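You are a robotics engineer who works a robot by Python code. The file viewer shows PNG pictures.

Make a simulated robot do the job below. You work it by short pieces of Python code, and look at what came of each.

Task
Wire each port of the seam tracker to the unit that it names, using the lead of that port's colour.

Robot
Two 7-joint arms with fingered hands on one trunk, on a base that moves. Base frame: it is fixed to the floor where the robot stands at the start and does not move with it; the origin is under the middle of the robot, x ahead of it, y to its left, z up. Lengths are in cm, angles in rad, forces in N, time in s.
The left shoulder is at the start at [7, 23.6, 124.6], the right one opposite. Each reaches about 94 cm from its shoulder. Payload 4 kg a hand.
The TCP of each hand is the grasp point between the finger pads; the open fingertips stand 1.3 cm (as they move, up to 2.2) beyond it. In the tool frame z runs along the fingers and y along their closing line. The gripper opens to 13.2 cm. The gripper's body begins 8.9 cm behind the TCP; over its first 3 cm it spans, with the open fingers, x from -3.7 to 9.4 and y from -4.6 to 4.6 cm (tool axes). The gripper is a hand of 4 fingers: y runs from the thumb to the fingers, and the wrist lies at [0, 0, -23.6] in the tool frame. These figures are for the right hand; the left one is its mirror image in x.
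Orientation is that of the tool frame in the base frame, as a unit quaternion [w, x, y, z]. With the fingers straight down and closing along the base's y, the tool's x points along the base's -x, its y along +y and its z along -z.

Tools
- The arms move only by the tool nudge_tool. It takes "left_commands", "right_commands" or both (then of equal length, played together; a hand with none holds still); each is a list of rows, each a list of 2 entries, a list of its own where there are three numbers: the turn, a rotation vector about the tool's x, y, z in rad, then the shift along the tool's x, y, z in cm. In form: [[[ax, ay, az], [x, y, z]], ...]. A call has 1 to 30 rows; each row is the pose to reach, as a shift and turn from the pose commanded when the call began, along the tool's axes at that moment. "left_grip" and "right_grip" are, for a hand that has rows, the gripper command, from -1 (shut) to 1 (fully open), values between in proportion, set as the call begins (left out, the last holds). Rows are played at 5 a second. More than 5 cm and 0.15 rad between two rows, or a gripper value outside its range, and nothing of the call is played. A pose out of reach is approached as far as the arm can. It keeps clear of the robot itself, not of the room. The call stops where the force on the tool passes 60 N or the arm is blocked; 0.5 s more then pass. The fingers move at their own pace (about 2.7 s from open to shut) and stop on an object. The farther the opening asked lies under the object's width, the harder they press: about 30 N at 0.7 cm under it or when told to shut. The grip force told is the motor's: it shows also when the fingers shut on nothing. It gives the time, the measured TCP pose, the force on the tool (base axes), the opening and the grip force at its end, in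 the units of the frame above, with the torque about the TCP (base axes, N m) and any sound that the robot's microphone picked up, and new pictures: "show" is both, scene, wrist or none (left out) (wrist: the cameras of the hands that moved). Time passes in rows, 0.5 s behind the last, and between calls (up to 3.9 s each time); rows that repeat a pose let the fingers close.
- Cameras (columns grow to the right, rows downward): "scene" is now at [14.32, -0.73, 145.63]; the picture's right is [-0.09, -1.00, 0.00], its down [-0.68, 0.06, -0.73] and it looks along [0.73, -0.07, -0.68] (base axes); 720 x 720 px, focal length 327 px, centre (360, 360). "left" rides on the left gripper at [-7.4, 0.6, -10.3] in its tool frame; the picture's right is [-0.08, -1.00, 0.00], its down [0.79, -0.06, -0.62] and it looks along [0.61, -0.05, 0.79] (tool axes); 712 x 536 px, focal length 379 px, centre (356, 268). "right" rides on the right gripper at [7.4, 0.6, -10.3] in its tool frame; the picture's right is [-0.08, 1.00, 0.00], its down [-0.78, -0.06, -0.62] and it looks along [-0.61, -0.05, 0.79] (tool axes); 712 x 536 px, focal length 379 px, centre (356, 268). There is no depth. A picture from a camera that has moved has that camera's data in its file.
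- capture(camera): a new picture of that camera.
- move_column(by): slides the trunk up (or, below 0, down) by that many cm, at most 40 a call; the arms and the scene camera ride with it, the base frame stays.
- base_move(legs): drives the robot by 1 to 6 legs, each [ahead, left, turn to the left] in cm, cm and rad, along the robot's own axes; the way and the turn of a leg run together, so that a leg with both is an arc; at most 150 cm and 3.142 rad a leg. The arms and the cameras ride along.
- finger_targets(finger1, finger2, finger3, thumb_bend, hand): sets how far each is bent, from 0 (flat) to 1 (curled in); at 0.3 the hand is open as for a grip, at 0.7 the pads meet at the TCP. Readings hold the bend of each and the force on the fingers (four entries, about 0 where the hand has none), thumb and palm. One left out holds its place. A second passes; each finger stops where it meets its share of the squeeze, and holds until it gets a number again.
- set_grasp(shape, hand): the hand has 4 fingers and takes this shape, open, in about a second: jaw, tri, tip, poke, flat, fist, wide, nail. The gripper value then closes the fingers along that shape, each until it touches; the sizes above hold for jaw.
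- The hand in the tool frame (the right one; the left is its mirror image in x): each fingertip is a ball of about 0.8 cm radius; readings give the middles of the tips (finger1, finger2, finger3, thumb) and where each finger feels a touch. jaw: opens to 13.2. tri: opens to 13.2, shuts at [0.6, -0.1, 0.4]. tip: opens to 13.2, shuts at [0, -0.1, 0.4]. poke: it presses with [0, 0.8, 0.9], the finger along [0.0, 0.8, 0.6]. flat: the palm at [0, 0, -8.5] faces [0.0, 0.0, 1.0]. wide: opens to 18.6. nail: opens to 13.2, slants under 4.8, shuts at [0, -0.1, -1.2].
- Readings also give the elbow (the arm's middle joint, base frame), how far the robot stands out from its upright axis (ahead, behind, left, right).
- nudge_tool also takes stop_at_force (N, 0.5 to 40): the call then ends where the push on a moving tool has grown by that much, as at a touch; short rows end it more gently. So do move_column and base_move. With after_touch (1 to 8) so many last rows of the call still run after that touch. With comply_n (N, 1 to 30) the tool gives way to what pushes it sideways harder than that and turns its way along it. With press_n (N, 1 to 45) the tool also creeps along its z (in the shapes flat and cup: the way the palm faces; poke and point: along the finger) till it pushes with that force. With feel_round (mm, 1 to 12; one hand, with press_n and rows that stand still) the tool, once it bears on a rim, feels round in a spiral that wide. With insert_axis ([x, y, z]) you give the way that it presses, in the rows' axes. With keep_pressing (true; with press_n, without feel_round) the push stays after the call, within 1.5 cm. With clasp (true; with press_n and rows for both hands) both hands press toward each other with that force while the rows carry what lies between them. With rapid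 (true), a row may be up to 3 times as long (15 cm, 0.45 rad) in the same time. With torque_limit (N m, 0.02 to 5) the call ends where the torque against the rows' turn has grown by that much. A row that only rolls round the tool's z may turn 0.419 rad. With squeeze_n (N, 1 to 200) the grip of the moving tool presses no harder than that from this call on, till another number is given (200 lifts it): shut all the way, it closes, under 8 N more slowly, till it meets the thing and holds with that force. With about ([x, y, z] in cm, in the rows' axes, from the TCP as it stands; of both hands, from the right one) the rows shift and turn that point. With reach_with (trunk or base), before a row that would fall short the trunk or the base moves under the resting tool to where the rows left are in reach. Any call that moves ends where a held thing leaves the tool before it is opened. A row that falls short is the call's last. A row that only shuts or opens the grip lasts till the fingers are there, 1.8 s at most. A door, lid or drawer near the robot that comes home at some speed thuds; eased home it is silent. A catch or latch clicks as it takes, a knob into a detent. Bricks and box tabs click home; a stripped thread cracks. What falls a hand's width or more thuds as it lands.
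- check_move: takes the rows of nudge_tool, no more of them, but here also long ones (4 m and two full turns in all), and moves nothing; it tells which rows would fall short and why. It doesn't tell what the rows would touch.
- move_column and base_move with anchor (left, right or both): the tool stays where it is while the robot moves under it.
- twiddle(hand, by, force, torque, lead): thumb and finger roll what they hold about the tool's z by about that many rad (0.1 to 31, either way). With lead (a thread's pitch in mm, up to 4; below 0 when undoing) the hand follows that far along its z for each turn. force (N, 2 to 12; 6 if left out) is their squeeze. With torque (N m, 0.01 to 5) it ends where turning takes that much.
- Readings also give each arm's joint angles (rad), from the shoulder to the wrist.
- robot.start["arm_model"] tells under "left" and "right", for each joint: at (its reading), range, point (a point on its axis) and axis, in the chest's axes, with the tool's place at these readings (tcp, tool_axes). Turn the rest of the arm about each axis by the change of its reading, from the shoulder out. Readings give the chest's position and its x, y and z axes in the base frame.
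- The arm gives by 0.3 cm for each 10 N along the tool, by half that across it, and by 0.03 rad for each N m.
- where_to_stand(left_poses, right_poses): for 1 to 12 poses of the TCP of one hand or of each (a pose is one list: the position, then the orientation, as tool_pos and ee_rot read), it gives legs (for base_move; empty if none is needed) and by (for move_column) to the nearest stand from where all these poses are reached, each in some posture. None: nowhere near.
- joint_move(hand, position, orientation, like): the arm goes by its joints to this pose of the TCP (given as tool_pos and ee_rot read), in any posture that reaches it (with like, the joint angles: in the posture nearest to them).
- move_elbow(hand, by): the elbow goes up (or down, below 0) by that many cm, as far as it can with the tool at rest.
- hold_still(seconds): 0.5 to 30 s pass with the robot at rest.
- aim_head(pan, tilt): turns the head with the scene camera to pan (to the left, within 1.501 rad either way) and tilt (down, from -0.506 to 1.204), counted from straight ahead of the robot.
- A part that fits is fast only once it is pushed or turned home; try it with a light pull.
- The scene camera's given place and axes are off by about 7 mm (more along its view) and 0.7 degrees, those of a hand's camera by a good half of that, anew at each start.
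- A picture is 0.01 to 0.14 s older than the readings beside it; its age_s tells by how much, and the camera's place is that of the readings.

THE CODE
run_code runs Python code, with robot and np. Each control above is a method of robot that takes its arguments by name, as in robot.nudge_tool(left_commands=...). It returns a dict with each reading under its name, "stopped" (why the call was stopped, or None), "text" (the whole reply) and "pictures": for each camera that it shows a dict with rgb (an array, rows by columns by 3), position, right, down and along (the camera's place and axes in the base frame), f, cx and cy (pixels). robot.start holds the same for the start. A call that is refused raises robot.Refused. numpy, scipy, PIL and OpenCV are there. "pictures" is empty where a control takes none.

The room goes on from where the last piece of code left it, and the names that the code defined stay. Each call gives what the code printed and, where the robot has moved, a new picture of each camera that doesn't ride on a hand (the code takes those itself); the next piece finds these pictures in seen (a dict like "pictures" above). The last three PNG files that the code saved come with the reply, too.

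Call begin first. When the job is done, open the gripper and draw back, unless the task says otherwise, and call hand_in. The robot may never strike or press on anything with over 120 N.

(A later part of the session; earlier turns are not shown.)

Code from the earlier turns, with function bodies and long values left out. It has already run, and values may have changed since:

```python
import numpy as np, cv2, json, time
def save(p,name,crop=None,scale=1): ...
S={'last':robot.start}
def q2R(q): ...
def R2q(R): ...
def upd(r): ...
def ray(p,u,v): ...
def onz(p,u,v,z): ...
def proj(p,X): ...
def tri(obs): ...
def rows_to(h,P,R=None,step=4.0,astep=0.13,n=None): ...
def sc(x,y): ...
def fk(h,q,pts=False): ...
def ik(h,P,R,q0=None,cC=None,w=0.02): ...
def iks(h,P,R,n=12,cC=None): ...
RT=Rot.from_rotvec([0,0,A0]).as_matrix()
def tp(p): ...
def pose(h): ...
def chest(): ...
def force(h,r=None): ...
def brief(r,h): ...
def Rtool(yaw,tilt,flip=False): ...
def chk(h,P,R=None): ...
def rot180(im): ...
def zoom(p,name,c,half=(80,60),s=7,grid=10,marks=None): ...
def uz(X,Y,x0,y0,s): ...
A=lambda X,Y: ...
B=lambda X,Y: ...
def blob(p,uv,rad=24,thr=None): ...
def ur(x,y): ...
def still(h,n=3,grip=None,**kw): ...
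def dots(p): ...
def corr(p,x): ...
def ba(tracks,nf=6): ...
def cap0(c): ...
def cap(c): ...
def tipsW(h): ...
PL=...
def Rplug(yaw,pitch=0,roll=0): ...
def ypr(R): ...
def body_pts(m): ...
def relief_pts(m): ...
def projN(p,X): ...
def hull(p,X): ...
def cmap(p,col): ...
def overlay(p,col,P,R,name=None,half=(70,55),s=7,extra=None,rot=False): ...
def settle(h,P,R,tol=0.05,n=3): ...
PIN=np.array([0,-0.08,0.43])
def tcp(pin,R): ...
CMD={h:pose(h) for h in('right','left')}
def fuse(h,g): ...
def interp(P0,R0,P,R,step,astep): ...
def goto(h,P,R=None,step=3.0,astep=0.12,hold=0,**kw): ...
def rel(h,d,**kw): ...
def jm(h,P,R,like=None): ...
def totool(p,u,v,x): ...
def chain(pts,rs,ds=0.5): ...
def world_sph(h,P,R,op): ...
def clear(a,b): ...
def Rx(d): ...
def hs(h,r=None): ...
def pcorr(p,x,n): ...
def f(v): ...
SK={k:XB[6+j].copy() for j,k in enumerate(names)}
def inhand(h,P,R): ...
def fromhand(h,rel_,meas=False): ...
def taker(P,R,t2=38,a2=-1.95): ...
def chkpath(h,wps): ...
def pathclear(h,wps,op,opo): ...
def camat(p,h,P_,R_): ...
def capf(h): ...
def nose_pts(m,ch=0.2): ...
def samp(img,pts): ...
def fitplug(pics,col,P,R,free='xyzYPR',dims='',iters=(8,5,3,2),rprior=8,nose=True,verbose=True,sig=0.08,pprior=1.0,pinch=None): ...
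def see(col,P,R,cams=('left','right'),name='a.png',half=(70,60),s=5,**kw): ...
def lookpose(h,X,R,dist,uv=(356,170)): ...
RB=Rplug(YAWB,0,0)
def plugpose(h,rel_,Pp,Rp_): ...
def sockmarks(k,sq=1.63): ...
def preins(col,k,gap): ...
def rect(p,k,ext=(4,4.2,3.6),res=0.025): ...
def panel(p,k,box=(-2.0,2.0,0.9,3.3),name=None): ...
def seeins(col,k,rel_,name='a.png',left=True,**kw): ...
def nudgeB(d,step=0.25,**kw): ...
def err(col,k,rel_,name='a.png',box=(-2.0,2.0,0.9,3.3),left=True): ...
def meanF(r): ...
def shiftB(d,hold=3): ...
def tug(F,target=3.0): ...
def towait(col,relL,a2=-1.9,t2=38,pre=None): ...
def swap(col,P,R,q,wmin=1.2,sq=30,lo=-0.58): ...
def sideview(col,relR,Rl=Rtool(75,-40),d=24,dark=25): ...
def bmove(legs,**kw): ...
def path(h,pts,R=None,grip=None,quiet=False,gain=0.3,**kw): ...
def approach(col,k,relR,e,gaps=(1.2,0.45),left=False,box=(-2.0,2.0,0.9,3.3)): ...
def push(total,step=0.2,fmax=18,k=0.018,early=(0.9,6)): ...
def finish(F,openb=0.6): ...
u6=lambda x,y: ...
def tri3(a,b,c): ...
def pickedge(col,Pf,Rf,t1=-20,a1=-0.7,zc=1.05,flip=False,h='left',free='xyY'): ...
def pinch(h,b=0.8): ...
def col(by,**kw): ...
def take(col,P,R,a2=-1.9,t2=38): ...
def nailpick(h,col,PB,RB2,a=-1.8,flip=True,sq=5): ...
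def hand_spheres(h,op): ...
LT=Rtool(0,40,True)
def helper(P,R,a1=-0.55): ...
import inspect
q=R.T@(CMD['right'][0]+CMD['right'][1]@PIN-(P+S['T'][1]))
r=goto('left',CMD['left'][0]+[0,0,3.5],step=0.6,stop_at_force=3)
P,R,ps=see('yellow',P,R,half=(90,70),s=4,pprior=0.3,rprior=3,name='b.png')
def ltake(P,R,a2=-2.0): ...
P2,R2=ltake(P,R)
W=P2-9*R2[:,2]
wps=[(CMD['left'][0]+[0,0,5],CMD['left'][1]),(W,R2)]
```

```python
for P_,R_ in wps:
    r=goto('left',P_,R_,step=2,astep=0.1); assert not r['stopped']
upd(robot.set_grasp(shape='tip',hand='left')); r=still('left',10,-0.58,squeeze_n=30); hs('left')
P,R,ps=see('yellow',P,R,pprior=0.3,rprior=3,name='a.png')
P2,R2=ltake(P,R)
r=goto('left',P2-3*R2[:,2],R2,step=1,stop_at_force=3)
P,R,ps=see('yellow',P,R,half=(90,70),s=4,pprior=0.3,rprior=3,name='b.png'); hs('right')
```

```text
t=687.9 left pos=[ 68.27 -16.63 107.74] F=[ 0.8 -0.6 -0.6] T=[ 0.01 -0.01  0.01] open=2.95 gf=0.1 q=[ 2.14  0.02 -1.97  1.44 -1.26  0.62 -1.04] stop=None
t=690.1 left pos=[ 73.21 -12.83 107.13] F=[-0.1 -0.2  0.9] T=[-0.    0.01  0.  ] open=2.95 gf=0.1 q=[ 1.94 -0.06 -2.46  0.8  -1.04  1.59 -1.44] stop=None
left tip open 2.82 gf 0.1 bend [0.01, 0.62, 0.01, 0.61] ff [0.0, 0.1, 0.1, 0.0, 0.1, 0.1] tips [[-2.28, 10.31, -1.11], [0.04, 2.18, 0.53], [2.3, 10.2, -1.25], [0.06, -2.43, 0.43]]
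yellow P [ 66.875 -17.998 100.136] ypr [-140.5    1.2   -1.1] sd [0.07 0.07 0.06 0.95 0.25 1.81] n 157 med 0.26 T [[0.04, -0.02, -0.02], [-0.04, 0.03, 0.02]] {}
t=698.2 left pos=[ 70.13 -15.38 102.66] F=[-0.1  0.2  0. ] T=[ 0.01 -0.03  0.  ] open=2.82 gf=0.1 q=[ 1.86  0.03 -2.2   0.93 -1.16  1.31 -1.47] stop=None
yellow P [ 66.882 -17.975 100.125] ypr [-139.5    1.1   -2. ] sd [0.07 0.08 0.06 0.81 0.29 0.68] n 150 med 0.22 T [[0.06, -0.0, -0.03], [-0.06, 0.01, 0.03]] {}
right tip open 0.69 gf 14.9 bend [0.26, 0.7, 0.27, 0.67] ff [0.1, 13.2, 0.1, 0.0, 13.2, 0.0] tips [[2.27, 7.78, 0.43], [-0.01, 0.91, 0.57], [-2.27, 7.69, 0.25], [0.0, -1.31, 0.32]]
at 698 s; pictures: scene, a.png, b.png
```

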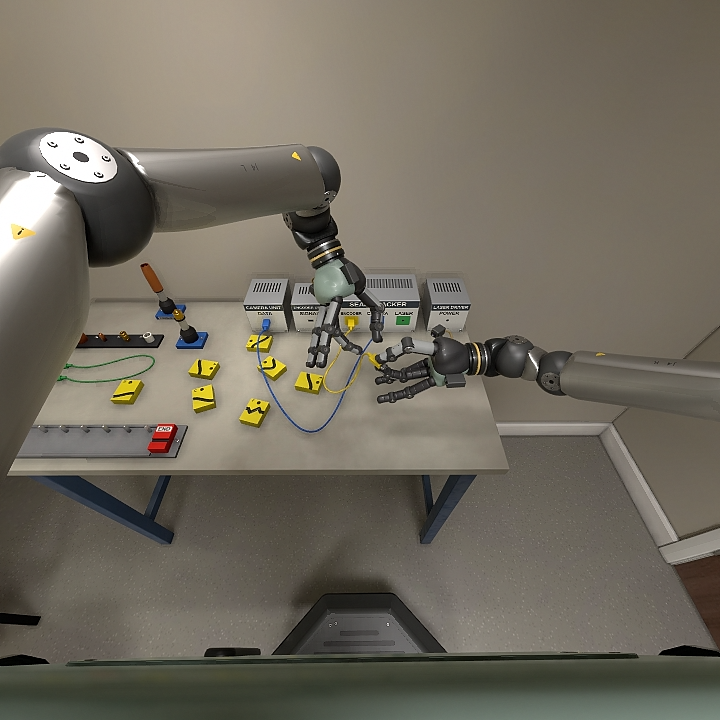

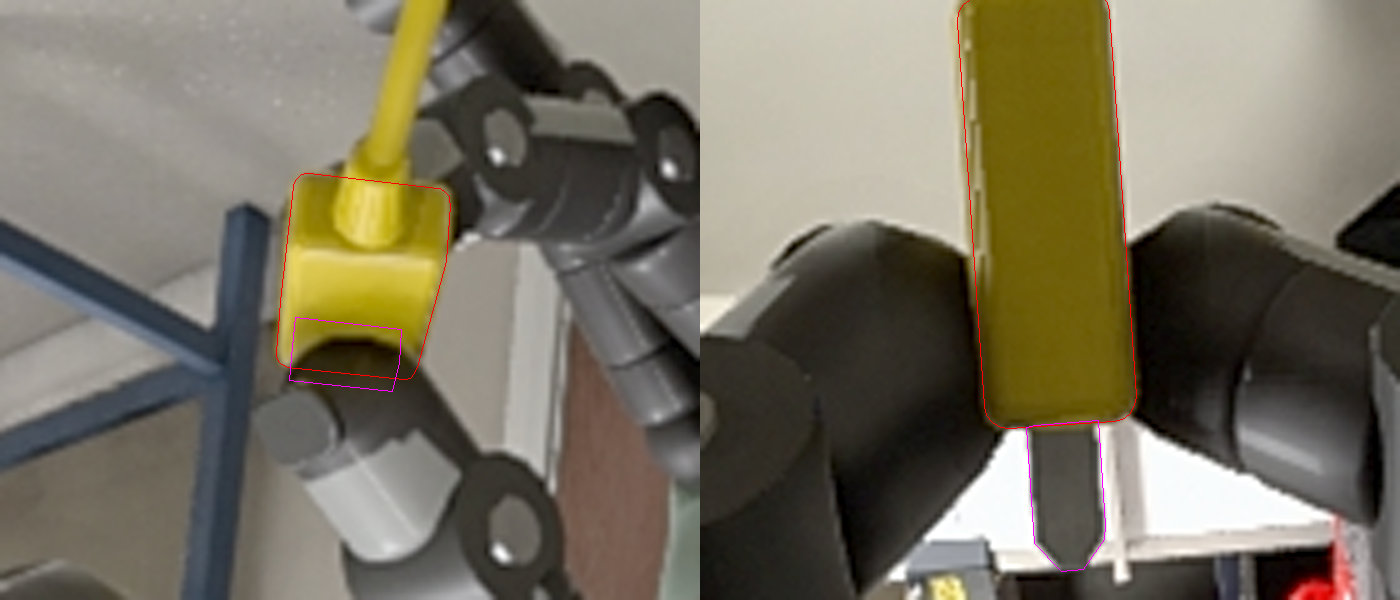

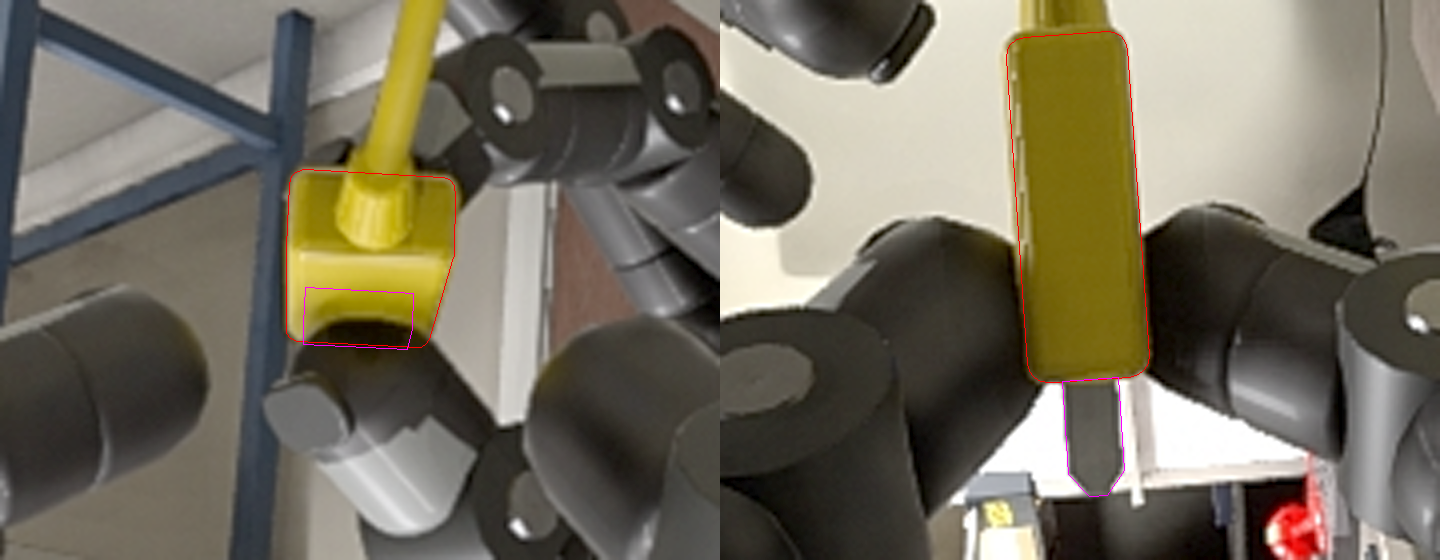

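```python
P2,R2=ltake(P+S['T'][0],R,-1.95)
r=goto('left',P2,R2,step=0.4,stop_at_force=3,hold=1); hs('left'); hs('right')
P,R,ps=see('yellow',P,R,half=(90,70),s=4,pprior=0.3,rprior=3,name='b.png')
q=R.T@(CMD['left'][0]+CMD['left'][1]@PIN-(P+S['T'][0])); print('pinch in plug frame',q, R.T@(pose('left')[0]+pose('left')[1]@PIN-(P+S['T'][0])))
print([ (R.T@(t-P)).round(2) for t in tipsW('left')])
```

```text
t=700.4 left pos=[ 68.6  -16.4  100.38] F=[0.7 0.2 0.5] T=[-0.01  0.03  0.  ] open=2.82 gf=0.0 q=[ 1.8   0.06 -2.09  1.   -1.18  1.18 -1.42] stop=None
left tip open 2.82 gf 0.0 bend [0.01, 0.62, 0.01, 0.61] ff [0.0, 0.0, 0.1, 0.0, 0.0, 0.0] tips [[-2.28, 10.31, -1.11], [0.04, 2.18, 0.53], [2.3, 10.2, -1.25], [0.06, -2.43, 0.43]]
right tip open 0.69 gf 15.0 bend [0.26, 0.7, 0.27, 0.67] ff [0.1, 13.3, 0.0, 0.0, 13.2, 0.1] tips [[2.27, 7.78, 0.43], [-0.01, 0.91, 0.57], [-2.27, 7.69, 0.25], [0.0, -1.31, 0.32]]
yellow P [ 66.875 -18.048 100.089] ypr [-140.6    4.    -1.3] sd [0.07 0.07 0.06 0.52 0.81 1.64] n 120 med 0.34 T [[-0.0, -0.03, -0.04], [0.0, 0.03, 0.04]] {}
pinch in plug frame [-2.078 -0.091  0.148] [-2.118 -0.125  0.15 ]
[array([ -4.66, -10.54,   0.01]), array([-1.96, -2.36,  0.06]), array([ -1.1 , -10.35,   2.89]), array([-2.09,  2.25,  0.13])]
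at 700 s; pictures: scene, b.png
```

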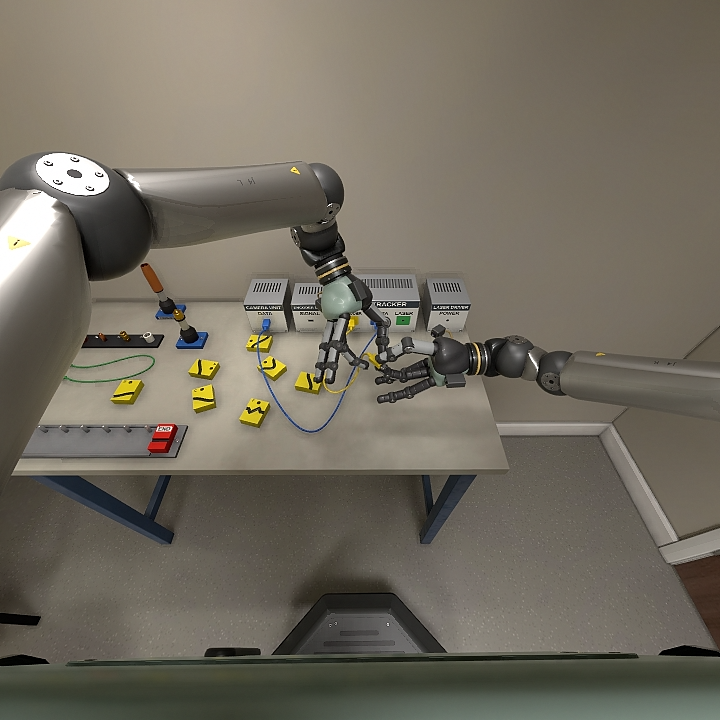

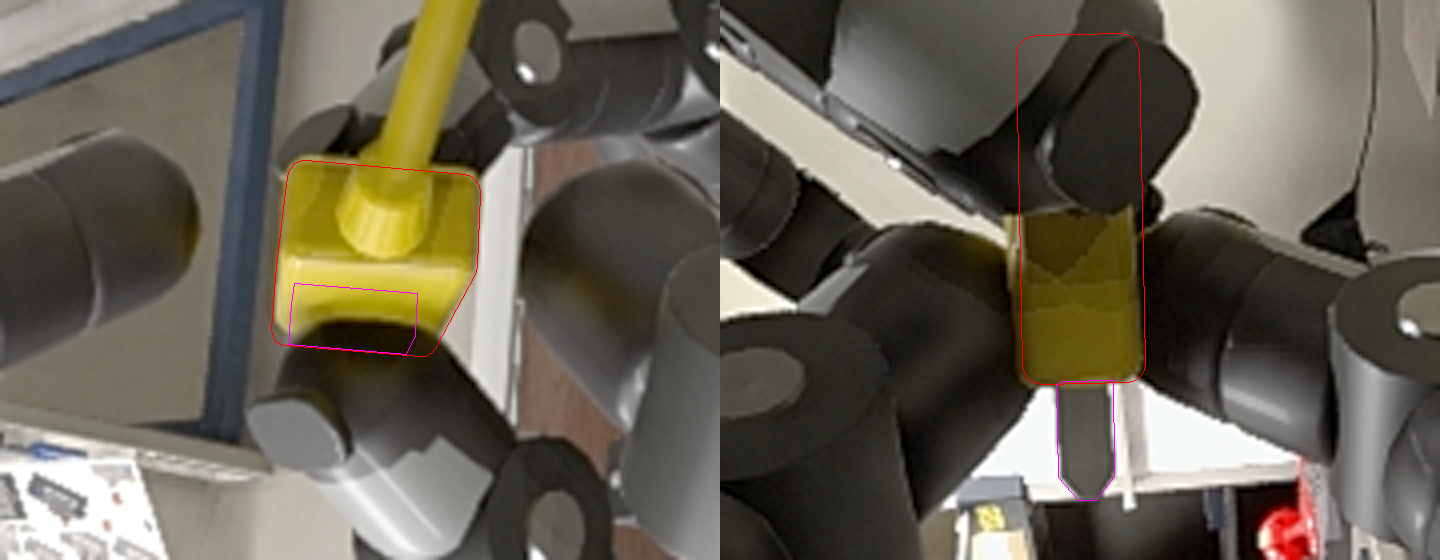

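```python
R=Rplug(-139.8,1.1,-1.8)
P,R,ps=see('yellow',P,R,half=(90,70),s=4,pprior=0.3,rprior=3,name='a.png',free='xyzY')
q=R.T@(CMD['left'][0]+CMD['left'][1]@PIN-(P+S['T'][0])); print('pinch in plug frame',q)
goto('left',CMD['left'][0]-R@[q[0]+1.95,q[1],q[2]],gain=0,quiet=True)
relL=inhand('left',P+S['T'][0],R)
r=still('left',10,-1,squeeze_n=30); hs('left'); hs('right'); brief(r,'left'); brief(r,'right')
P,R,ps=see('yellow',P,R,half=(90,70),s=4,pprior=0.3,rprior=3,name='b.png',free='xyzY')
```

```text
yellow P [ 66.898 -18.039 100.053] ypr [-140.4    1.1   -1.8] sd [0.07 0.07 0.06 0.46] n 119 med 0.24 T [[0.02, -0.01, -0.1], [-0.02, 0.01, 0.1]] {}
pinch in plug frame [-2.025 -0.088  0.142]
left tip open 1.36 gf 29.5 bend [0.26, 0.68, 0.26, 0.65] ff [0.1, 27.5, 0.1, 0.0, 27.5, 0.0] tips [[-2.33, 7.83, 0.28], [0.02, 1.22, 0.45], [2.25, 7.73, 0.31], [0.0, -1.5, 0.26]]
right tip open 0.69 gf 15.2 bend [0.26, 0.7, 0.27, 0.67] ff [0.1, 13.0, 0.1, 0.0, 13.6, 0.1] tips [[2.27, 7.78, 0.43], [-0.01, 0.91, 0.57], [-2.27, 7.69, 0.25], [0.0, -1.31, 0.32]]
t=703.8 left pos=[ 68.64 -16.52 100.17] F=[-0.2 -0.4 -0.1] T=[0.05 0.04 0.01] open=1.36 gf=29.5 q=[ 1.8   0.06 -2.09  1.   -1.18  1.18 -1.42] stop=None
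t=703.8 right pos=[ 67.36 -18.05  99.92] F=[ 0.7 -0.7  0.7] T=[-0.01 -0.    0.01] open=0.69 gf=15.2 q=[ 1.34  0.9  -1.99  1.65  0.33  0.86 -1.87] stop=None
yellow P [ 66.943 -18.056 100.082] ypr [-138.5    1.1   -1.8] sd [0.08 0.08 0.06 1.43] n 53 med 0.18 T [[0.02, 0.01, -0.07], [-0.01, -0.01, 0.07]] {}
at 704 s; pictures: scene, a.png, b.png
```

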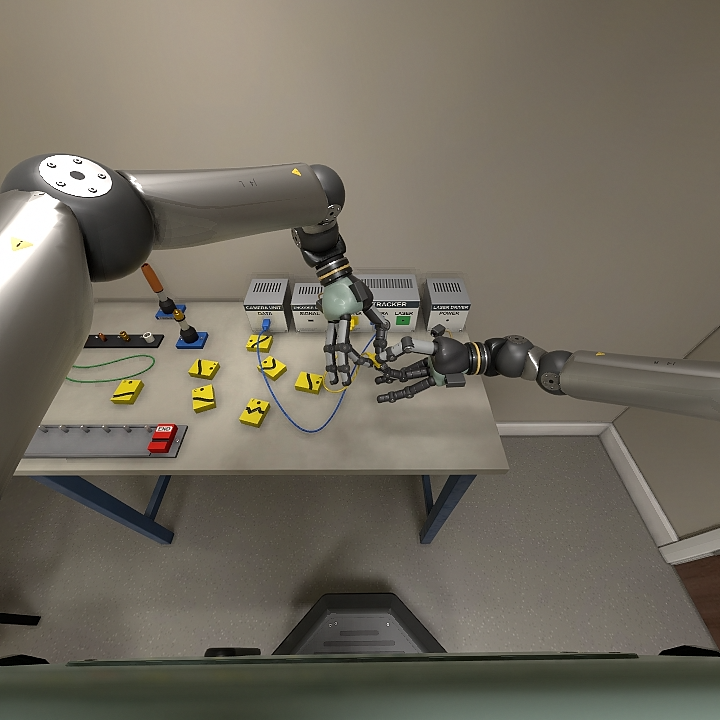

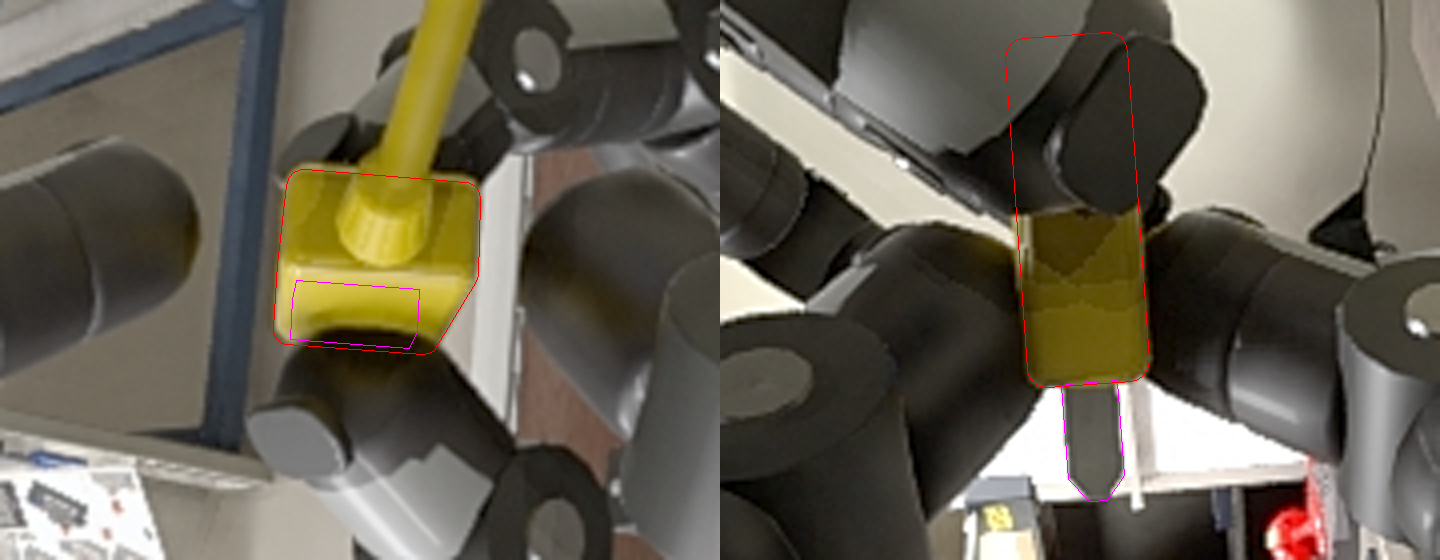

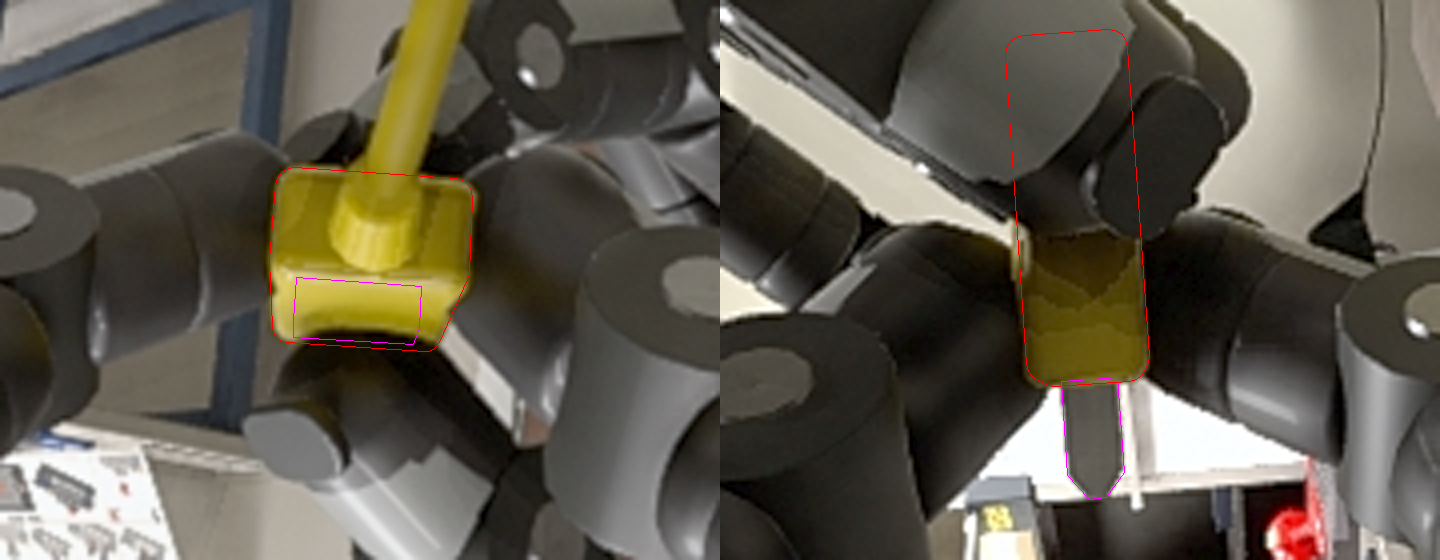

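```python
r=still('right',6,-0.58); hs('left'); hs('right')
goto('right',CMD['right'][0]-2.5*CMD['right'][1][:,2],step=0.6,stop_at_force=4)
P,R,ps=see('yellow',P,R,half=(90,70),s=4,pprior=0.3,rprior=3,name='b.png'); hs('left')
relL=inhand('left',P+S['T'][0],R); print(relL[0],ypr(LT@relL[1]))
print([ (R.T@(t-P)).round(2) for t in tipsW('left')])
```

```text
left tip open 1.36 gf 30.6 bend [0.26, 0.68, 0.26, 0.65] ff [0.0, 27.9, 0.1, 0.1, 27.9, 0.0] tips [[-2.33, 7.83, 0.28], [-0.06, 1.26, 0.27], [2.3, 7.81, 0.4], [0.0, -1.5, 0.26]]
right tip open 2.8 gf 0.1 bend [0.02, 0.62, 0.03, 0.61] ff [0.0, 0.0, 0.0, 0.0, 0.1, 0.1] tips [[2.3, 10.1, -1.07], [-0.03, 2.1, 0.47], [-2.25, 9.91, -0.94], [0.0, -2.3, 0.33]]
t=707.6 right pos=[ 67.47 -20.67 100.11] F=[ 0.3 -1.1 -0.3] T=[ 0.01 -0.01 -0.03] open=2.8 gf=0.1 q=[ 1.34  0.94 -1.99  1.63  0.33  0.91 -1.87] stop=None
yellow P [ 66.886 -18.041 100.1  ] ypr [-139.5    0.8   -1.3] sd [0.07 0.08 0.06 1.03 0.48 0.68] n 127 med 0.27 T [[0.03, -0.01, -0.08], [-0.03, 0.01, 0.08]] {}
left tip open 1.36 gf 29.6 bend [0.26, 0.68, 0.26, 0.65] ff [0.0, 28.0, 0.0, 0.2, 27.8, 0.0] tips [[-2.33, 7.83, 0.28], [-0.06, 1.26, 0.27], [2.3, 7.81, 0.4], [0.0, -1.5, 0.26]]
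[ 1.541 -0.053  1.634] [ 0.087 -0.304  0.582]
[array([-3.91, -7.84, -1.55]), array([-2.17, -1.27, -0.12]), array([-0.31, -7.81,  1.35]), array([-2.12,  1.49, -0.09])]
at 708 s; pictures: scene, b.png
```

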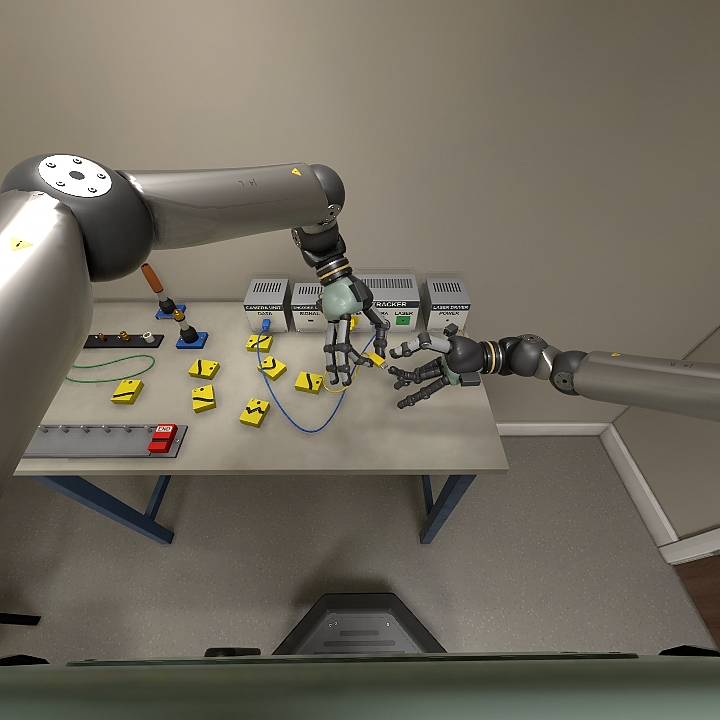

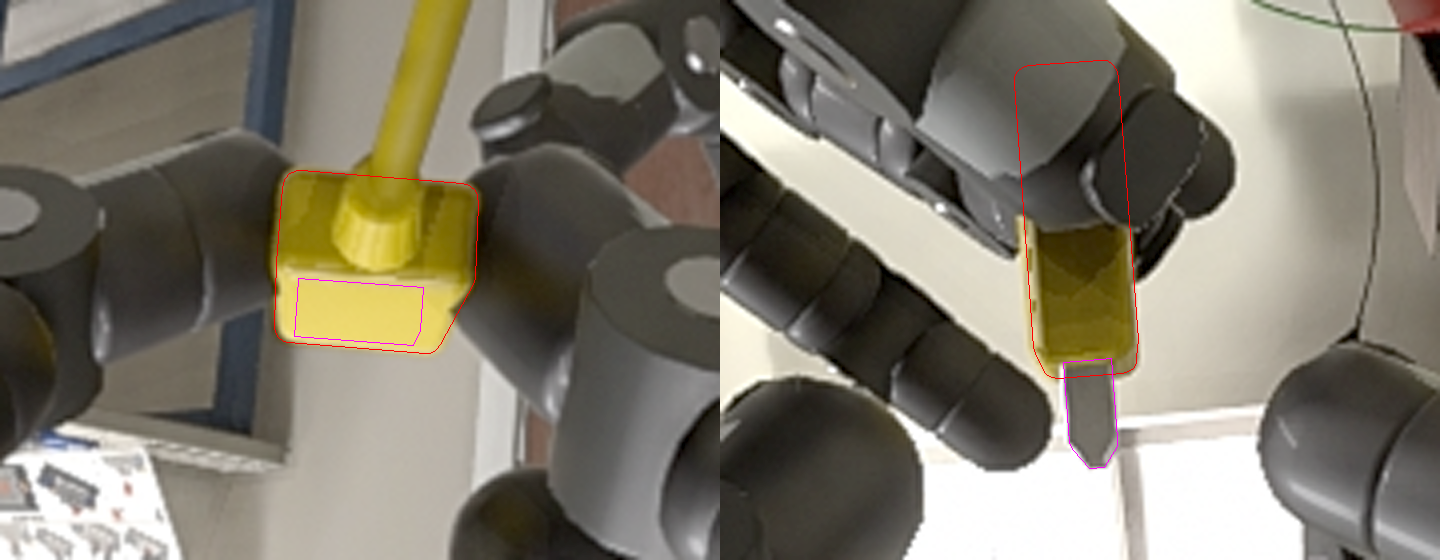

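```python
wps=[(CMD['right'][0]+[0,-12,4],CMD['right'][1])]
pathclear('right',wps,2.8,1.4); chkpath('right',wps)
r=goto('right',*wps[0],step=2)
ps=cap('scene'); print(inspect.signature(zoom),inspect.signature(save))
im=ps['rgb'][270:450,230:470]; save(cv2.resize(im,None,fx=5,fy=5,interpolation=cv2.INTER_CUBIC),'a.png')
save(np.hstack([capf('left')['rgb'],capf('right')['rgb']]),'b.png')
```

```text
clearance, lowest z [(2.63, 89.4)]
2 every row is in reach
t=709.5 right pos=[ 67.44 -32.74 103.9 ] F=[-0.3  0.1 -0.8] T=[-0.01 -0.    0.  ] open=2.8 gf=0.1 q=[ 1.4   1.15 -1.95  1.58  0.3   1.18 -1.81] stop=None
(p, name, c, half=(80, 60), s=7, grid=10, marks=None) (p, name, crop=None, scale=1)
at 709 s; pictures: scene, a.png, b.png
```

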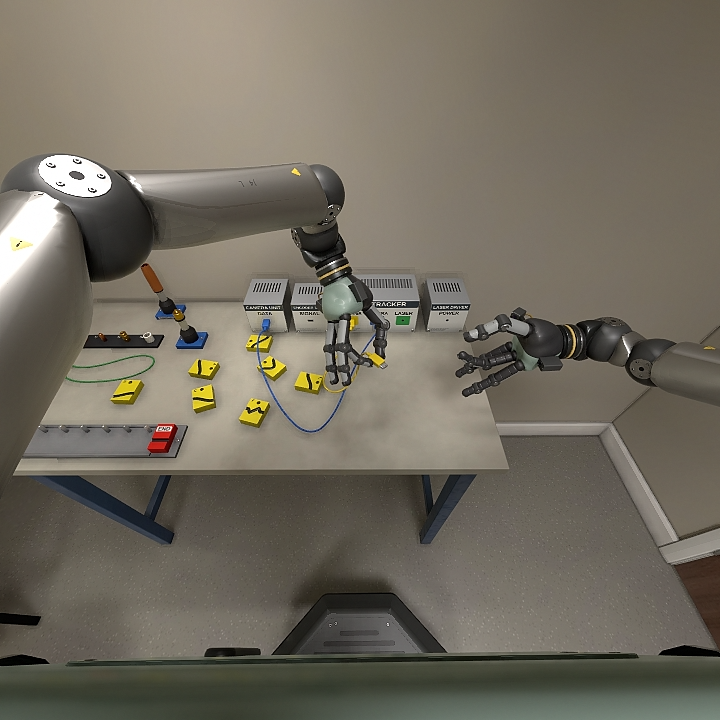

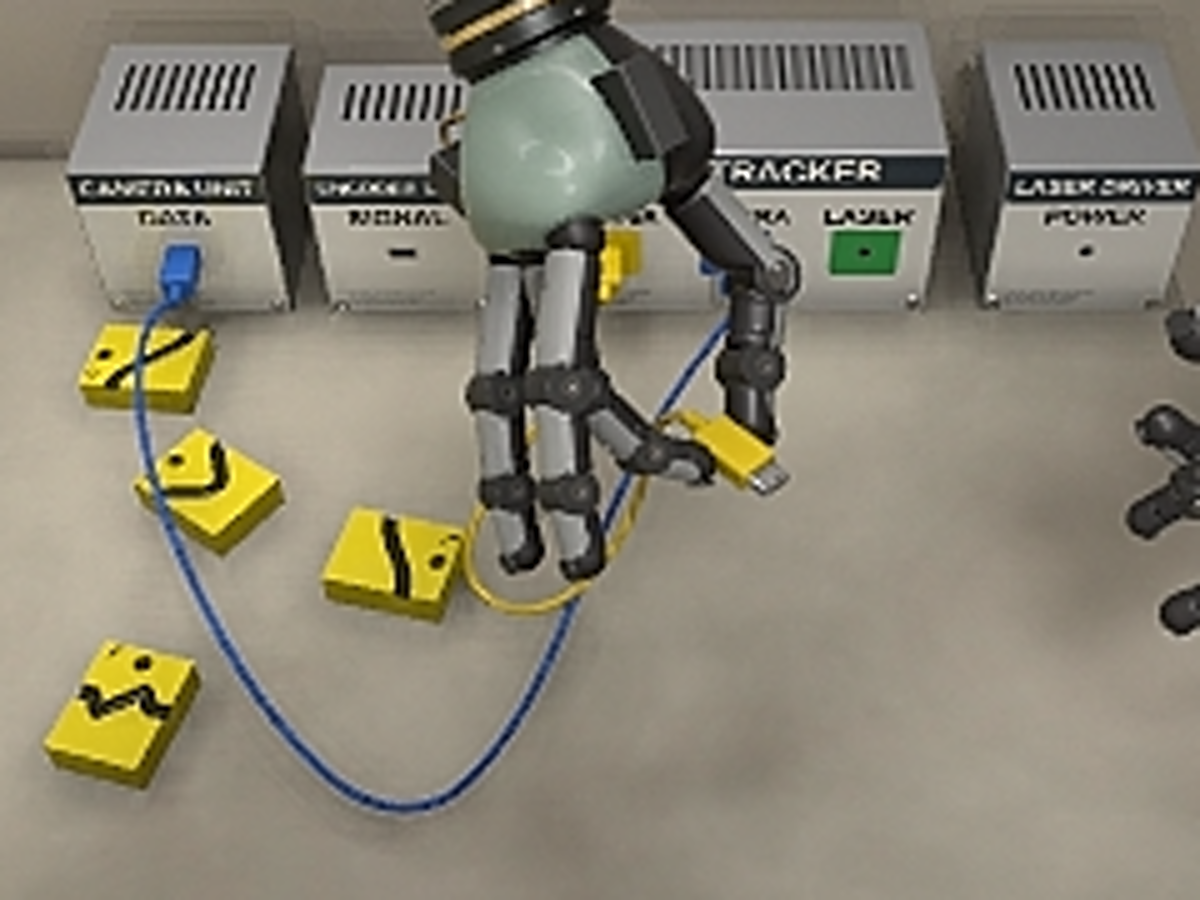

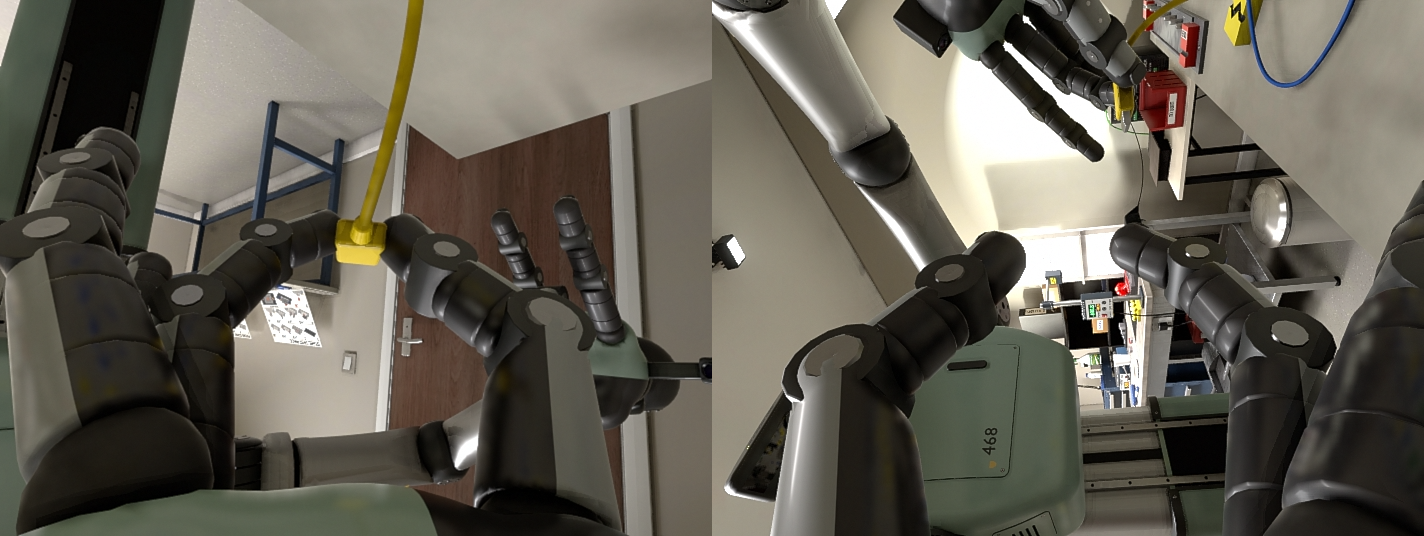

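```python
wps=[plugpose('left',relL,[68,-17,102],Rplug(-95)),plugpose('left',relL,[72,-16,102],Rplug(-50)),plugpose('left',relL,[76,-13,102],Rplug(-0.5))]
pathclear('left',wps,1.4,2.8); chkpath('left',wps)
ims=[]
for P_,R_ in wps:
    r=goto('left',P_,R_,step=1.5,astep=0.08); assert not r['stopped']
    ims.append(cv2.resize(cap('scene')['rgb'][290:450,240:440],None,fx=2.5,fy=2.5,interpolation=cv2.INTER_CUBIC))
hs('left'); save(np.hstack(ims),'a.png'); save(np.hstack([rot180(capf('left')['rgb']),capf('right')['rgb']]),'b.png')
```

```text
clearance, lowest z [(13.0, 98.0), (9.66, 99.6), (7.34, 99.6)]
9 every row is in reach
t=711.9 left pos=[ 68.11 -14.72 102.13] F=[ 0.6  0.2 -0.5] T=[-0.01 -0.    0.01] open=1.35 gf=29.6 q=[ 1.53  0.63 -1.46  1.74 -1.04  0.34 -0.45] stop=None
t=714.3 left pos=[ 70.42 -14.28 102.2 ] F=[ 0.6 -0.8  0.5] T=[-0.01 -0.02 -0.02] open=1.35 gf=29.8 q=[ 1.48  0.66 -1.4   2.05 -1.06 -0.33  0.4 ] stop=None
t=717.1 left pos=[ 73.78 -12.8  102.28] F=[-0.3 -0.8  0.3] T=[-0.    0.02  0.02] open=1.36 gf=30.6 q=[ 1.93  0.2  -1.88  1.93 -1.31 -0.45  1.73] stop=None
left tip open 1.36 gf 30.6 bend [0.26, 0.68, 0.26, 0.65] ff [0.0, 27.8, 0.0, 0.0, 27.9, 0.1] tips [[-2.33, 7.83, 0.28], [0.04, 1.21, 0.46], [2.3, 7.81, 0.4], [0.0, -1.5, 0.26]]
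at 717 s; pictures: scene, a.png, b.png
```

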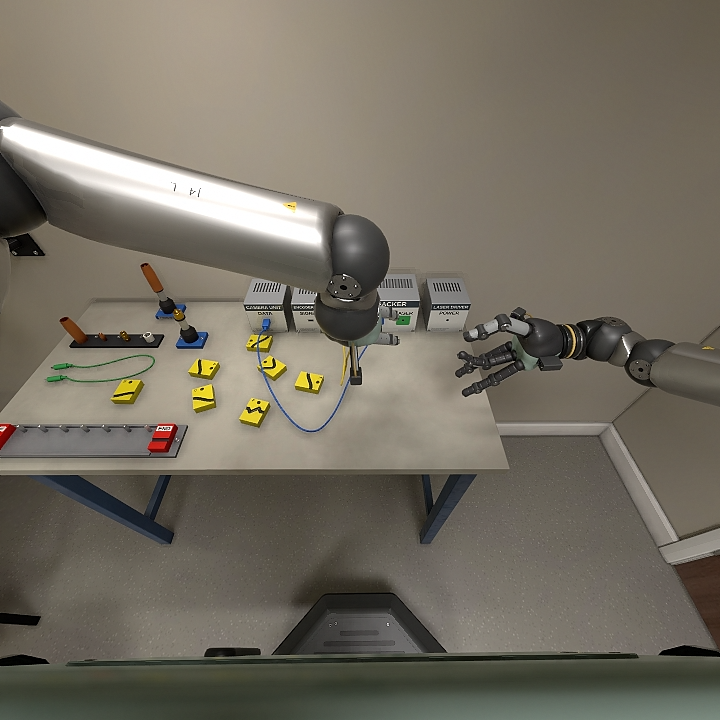

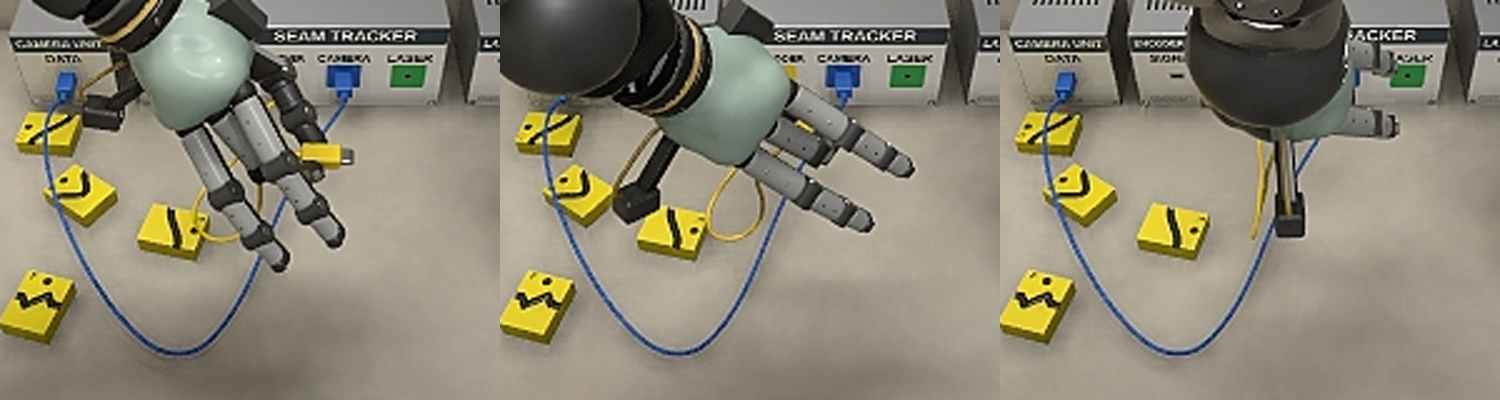

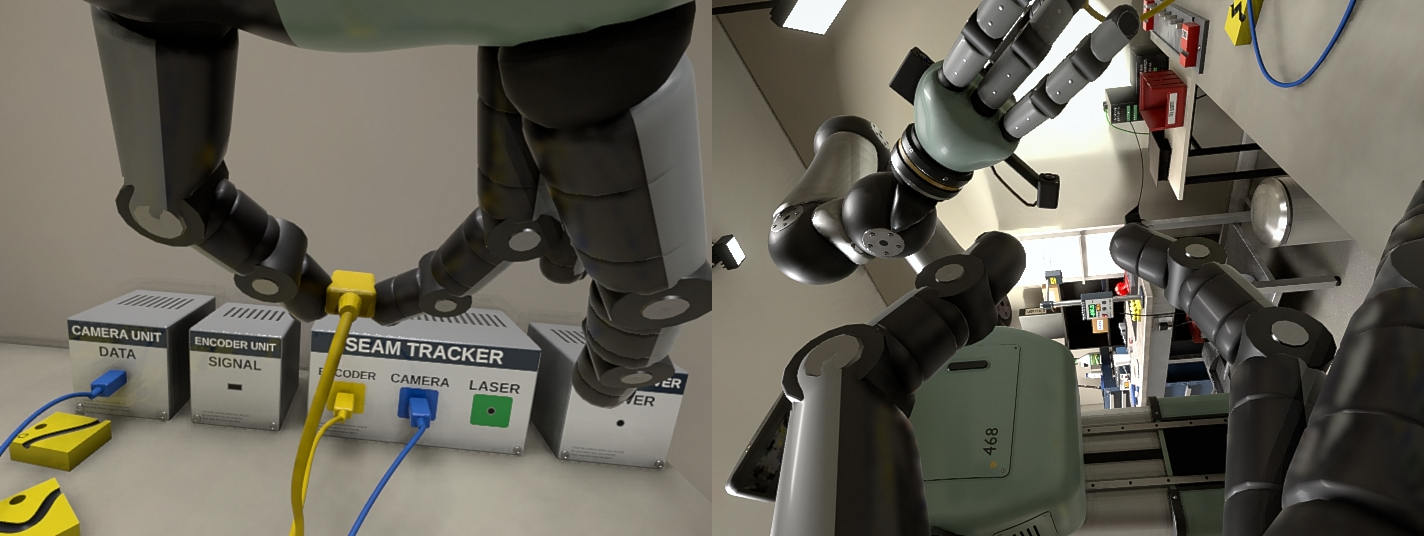

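```python
HH='left'
def err(col,k,rel_,name='a.png',box=(-2.0,2.0,0.9,3.3),left=False):
    h=HH; pR=capf(h); d=panel(pR,k,box=box); P,R=fromhand(h,rel_)
    e=RB.T@(P+R@[PL[col]['nl'],0,0]-(SK[k]+d)); print('nose tip - socket (in,left,up)',e.round(2),'ypr',ypr(RB.T@R).round(1))
    ps=[pR]+([capf('left' if h=='right' else 'right')] if left else [])
    save(np.hstack([overlay(p,col,P,R,half=(80,60),s=5 if left else 7,extra=[np.array(x)+(d if i==0 else 0) for x in sockmarks(k,1.75)][:1],rot=True) for i,p in enumerate(ps)]),name)
    return e
def nudgeB(d,step=0.25,**kw): return goto(HH,CMD[HH][0]+RB@np.array(d,float),step=step,gain=0.0,**kw)
def meanF(r): return RB.T@RT.T@np.array(r.get(HH+'_mean force',r[HH+'_force']))
def push(total,step=0.2,fmax=18,k=0.018,early=(0.9,6)):
    done=0; F=np.zeros(3); snap=False
    while done<total-1e-6:
        lat=np.clip(F[1:]*k,-0.08,0.08)
        r=nudgeB([step,lat[0],lat[1]],step=0.12,hold=3,quiet=True); done+=step
        F=meanF(r); snap=snap or bool(S['heard'])
        print(round(done,2),'pos',pose(HH)[0].round(2),'F',F.round(1),'ff',r[HH+'_finger forces'],r['stopped'])
        if r['stopped'] or -F[0]>fmax or (done<early[0] and -F[0]>early[1]) or (snap and -F[0]>13): break
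    return F,snap
def shiftB(d,hold=3):
    p,R=pose(HH); v=(R.T@RB@np.array(d,float)).tolist()
    r=upd(robot.nudge_tool(**{HH+'_commands':[[[0,0,0],v]]*(hold+1)})); CMD[HH]=pose(HH)
    for l in r['text'].split('\n'):
        if 'heard' in l: print('  >>',l)
    F=meanF(r); print('pos',pose(HH)[0].round(2),'F',F.round(1),r['stopped']); return F
def finish(F,openb=0.6):
    F=tug(F); F=shiftB([0.3,0,0])
    r=upd(robot.finger_targets(hand=HH,finger2=openb,thumb_bend=openb)); hs(HH)
    CMD[HH]=pose(HH)
    rel(HH,[-1.5,0,4],step=0.7,stop_at_force=5)
    rel(HH,[-4,0,4],step=1.5)
    p=capf(HH); save(rot180(p['rgb']),'b.png',scale=1.4); return p
upd(robot.finger_targets(hand='left',finger1=0.4,finger3=0)); hs('left')
P,R=fromhand('left',relL); print([ (R.T@(t-P)).round(2) for t in tipsW('left')])
wps=[plugpose('left',relL,preins('yellow','sig',5)+[0,0,8],RB),plugpose('left',relL,preins('yellow','sig',3),RB)]
chkpath('left',wps); pathclear('left',wps,1.4,2.8)
r=goto('left',*wps[0],step=1.5); r=goto('left',*wps[1],step=0.7,stop_at_force=4,hold=2)
e=err('yellow','sig',relL); save(rot180(capf('left')['rgb']),'b.png',scale=1.4)
```

```text
left fingers open 6.7 gf 27.8 bend [0.36, 0.68, 0.01, 0.65] ff [0.1, 27.9, 0.0, 0.1, 28.0, 0.1] tips [[-2.33, 6.38, 0.5], [0.04, 1.21, 0.46], [2.3, 10.24, -1.34], [0.0, -1.5, 0.26]]
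[array([-3.72, -6.36, -1.52]), array([-1.94, -1.18, -0.  ]), array([ -1.39, -10.18,   2.92]), array([-2.1 ,  1.53,  0.1 ])]
5 every row is in reach
clearance, lowest z [(9.29, 92.2), (23.38, 84.2)]
t=721.1 left pos=[85.77 -1.31 94.82] F=[ 0.  -0.1 -0.1] T=[ 0.    0.04 -0.02] open=6.6 gf=27.6 q=[ 1.82  0.44 -2.1   1.66 -0.86 -0.46  1.16] stop=None
t=725.0 left pos=[87.71 -1.21 86.76] F=[ 0.8 -1.  -0.1] T=[-0.01  0.03  0.01] open=6.6 gf=27.7 q=[ 1.67  0.38 -2.16  1.49 -0.69 -0.49  1.06] stop=None
panel sig shift [-0.    -0.05  -0.175] score 0.98
nose tip - socket (in,left,up) [-3.    0.09  0.17] ypr [0. 0. 0.]
at 725 s; pictures: scene, a.png, b.png
```

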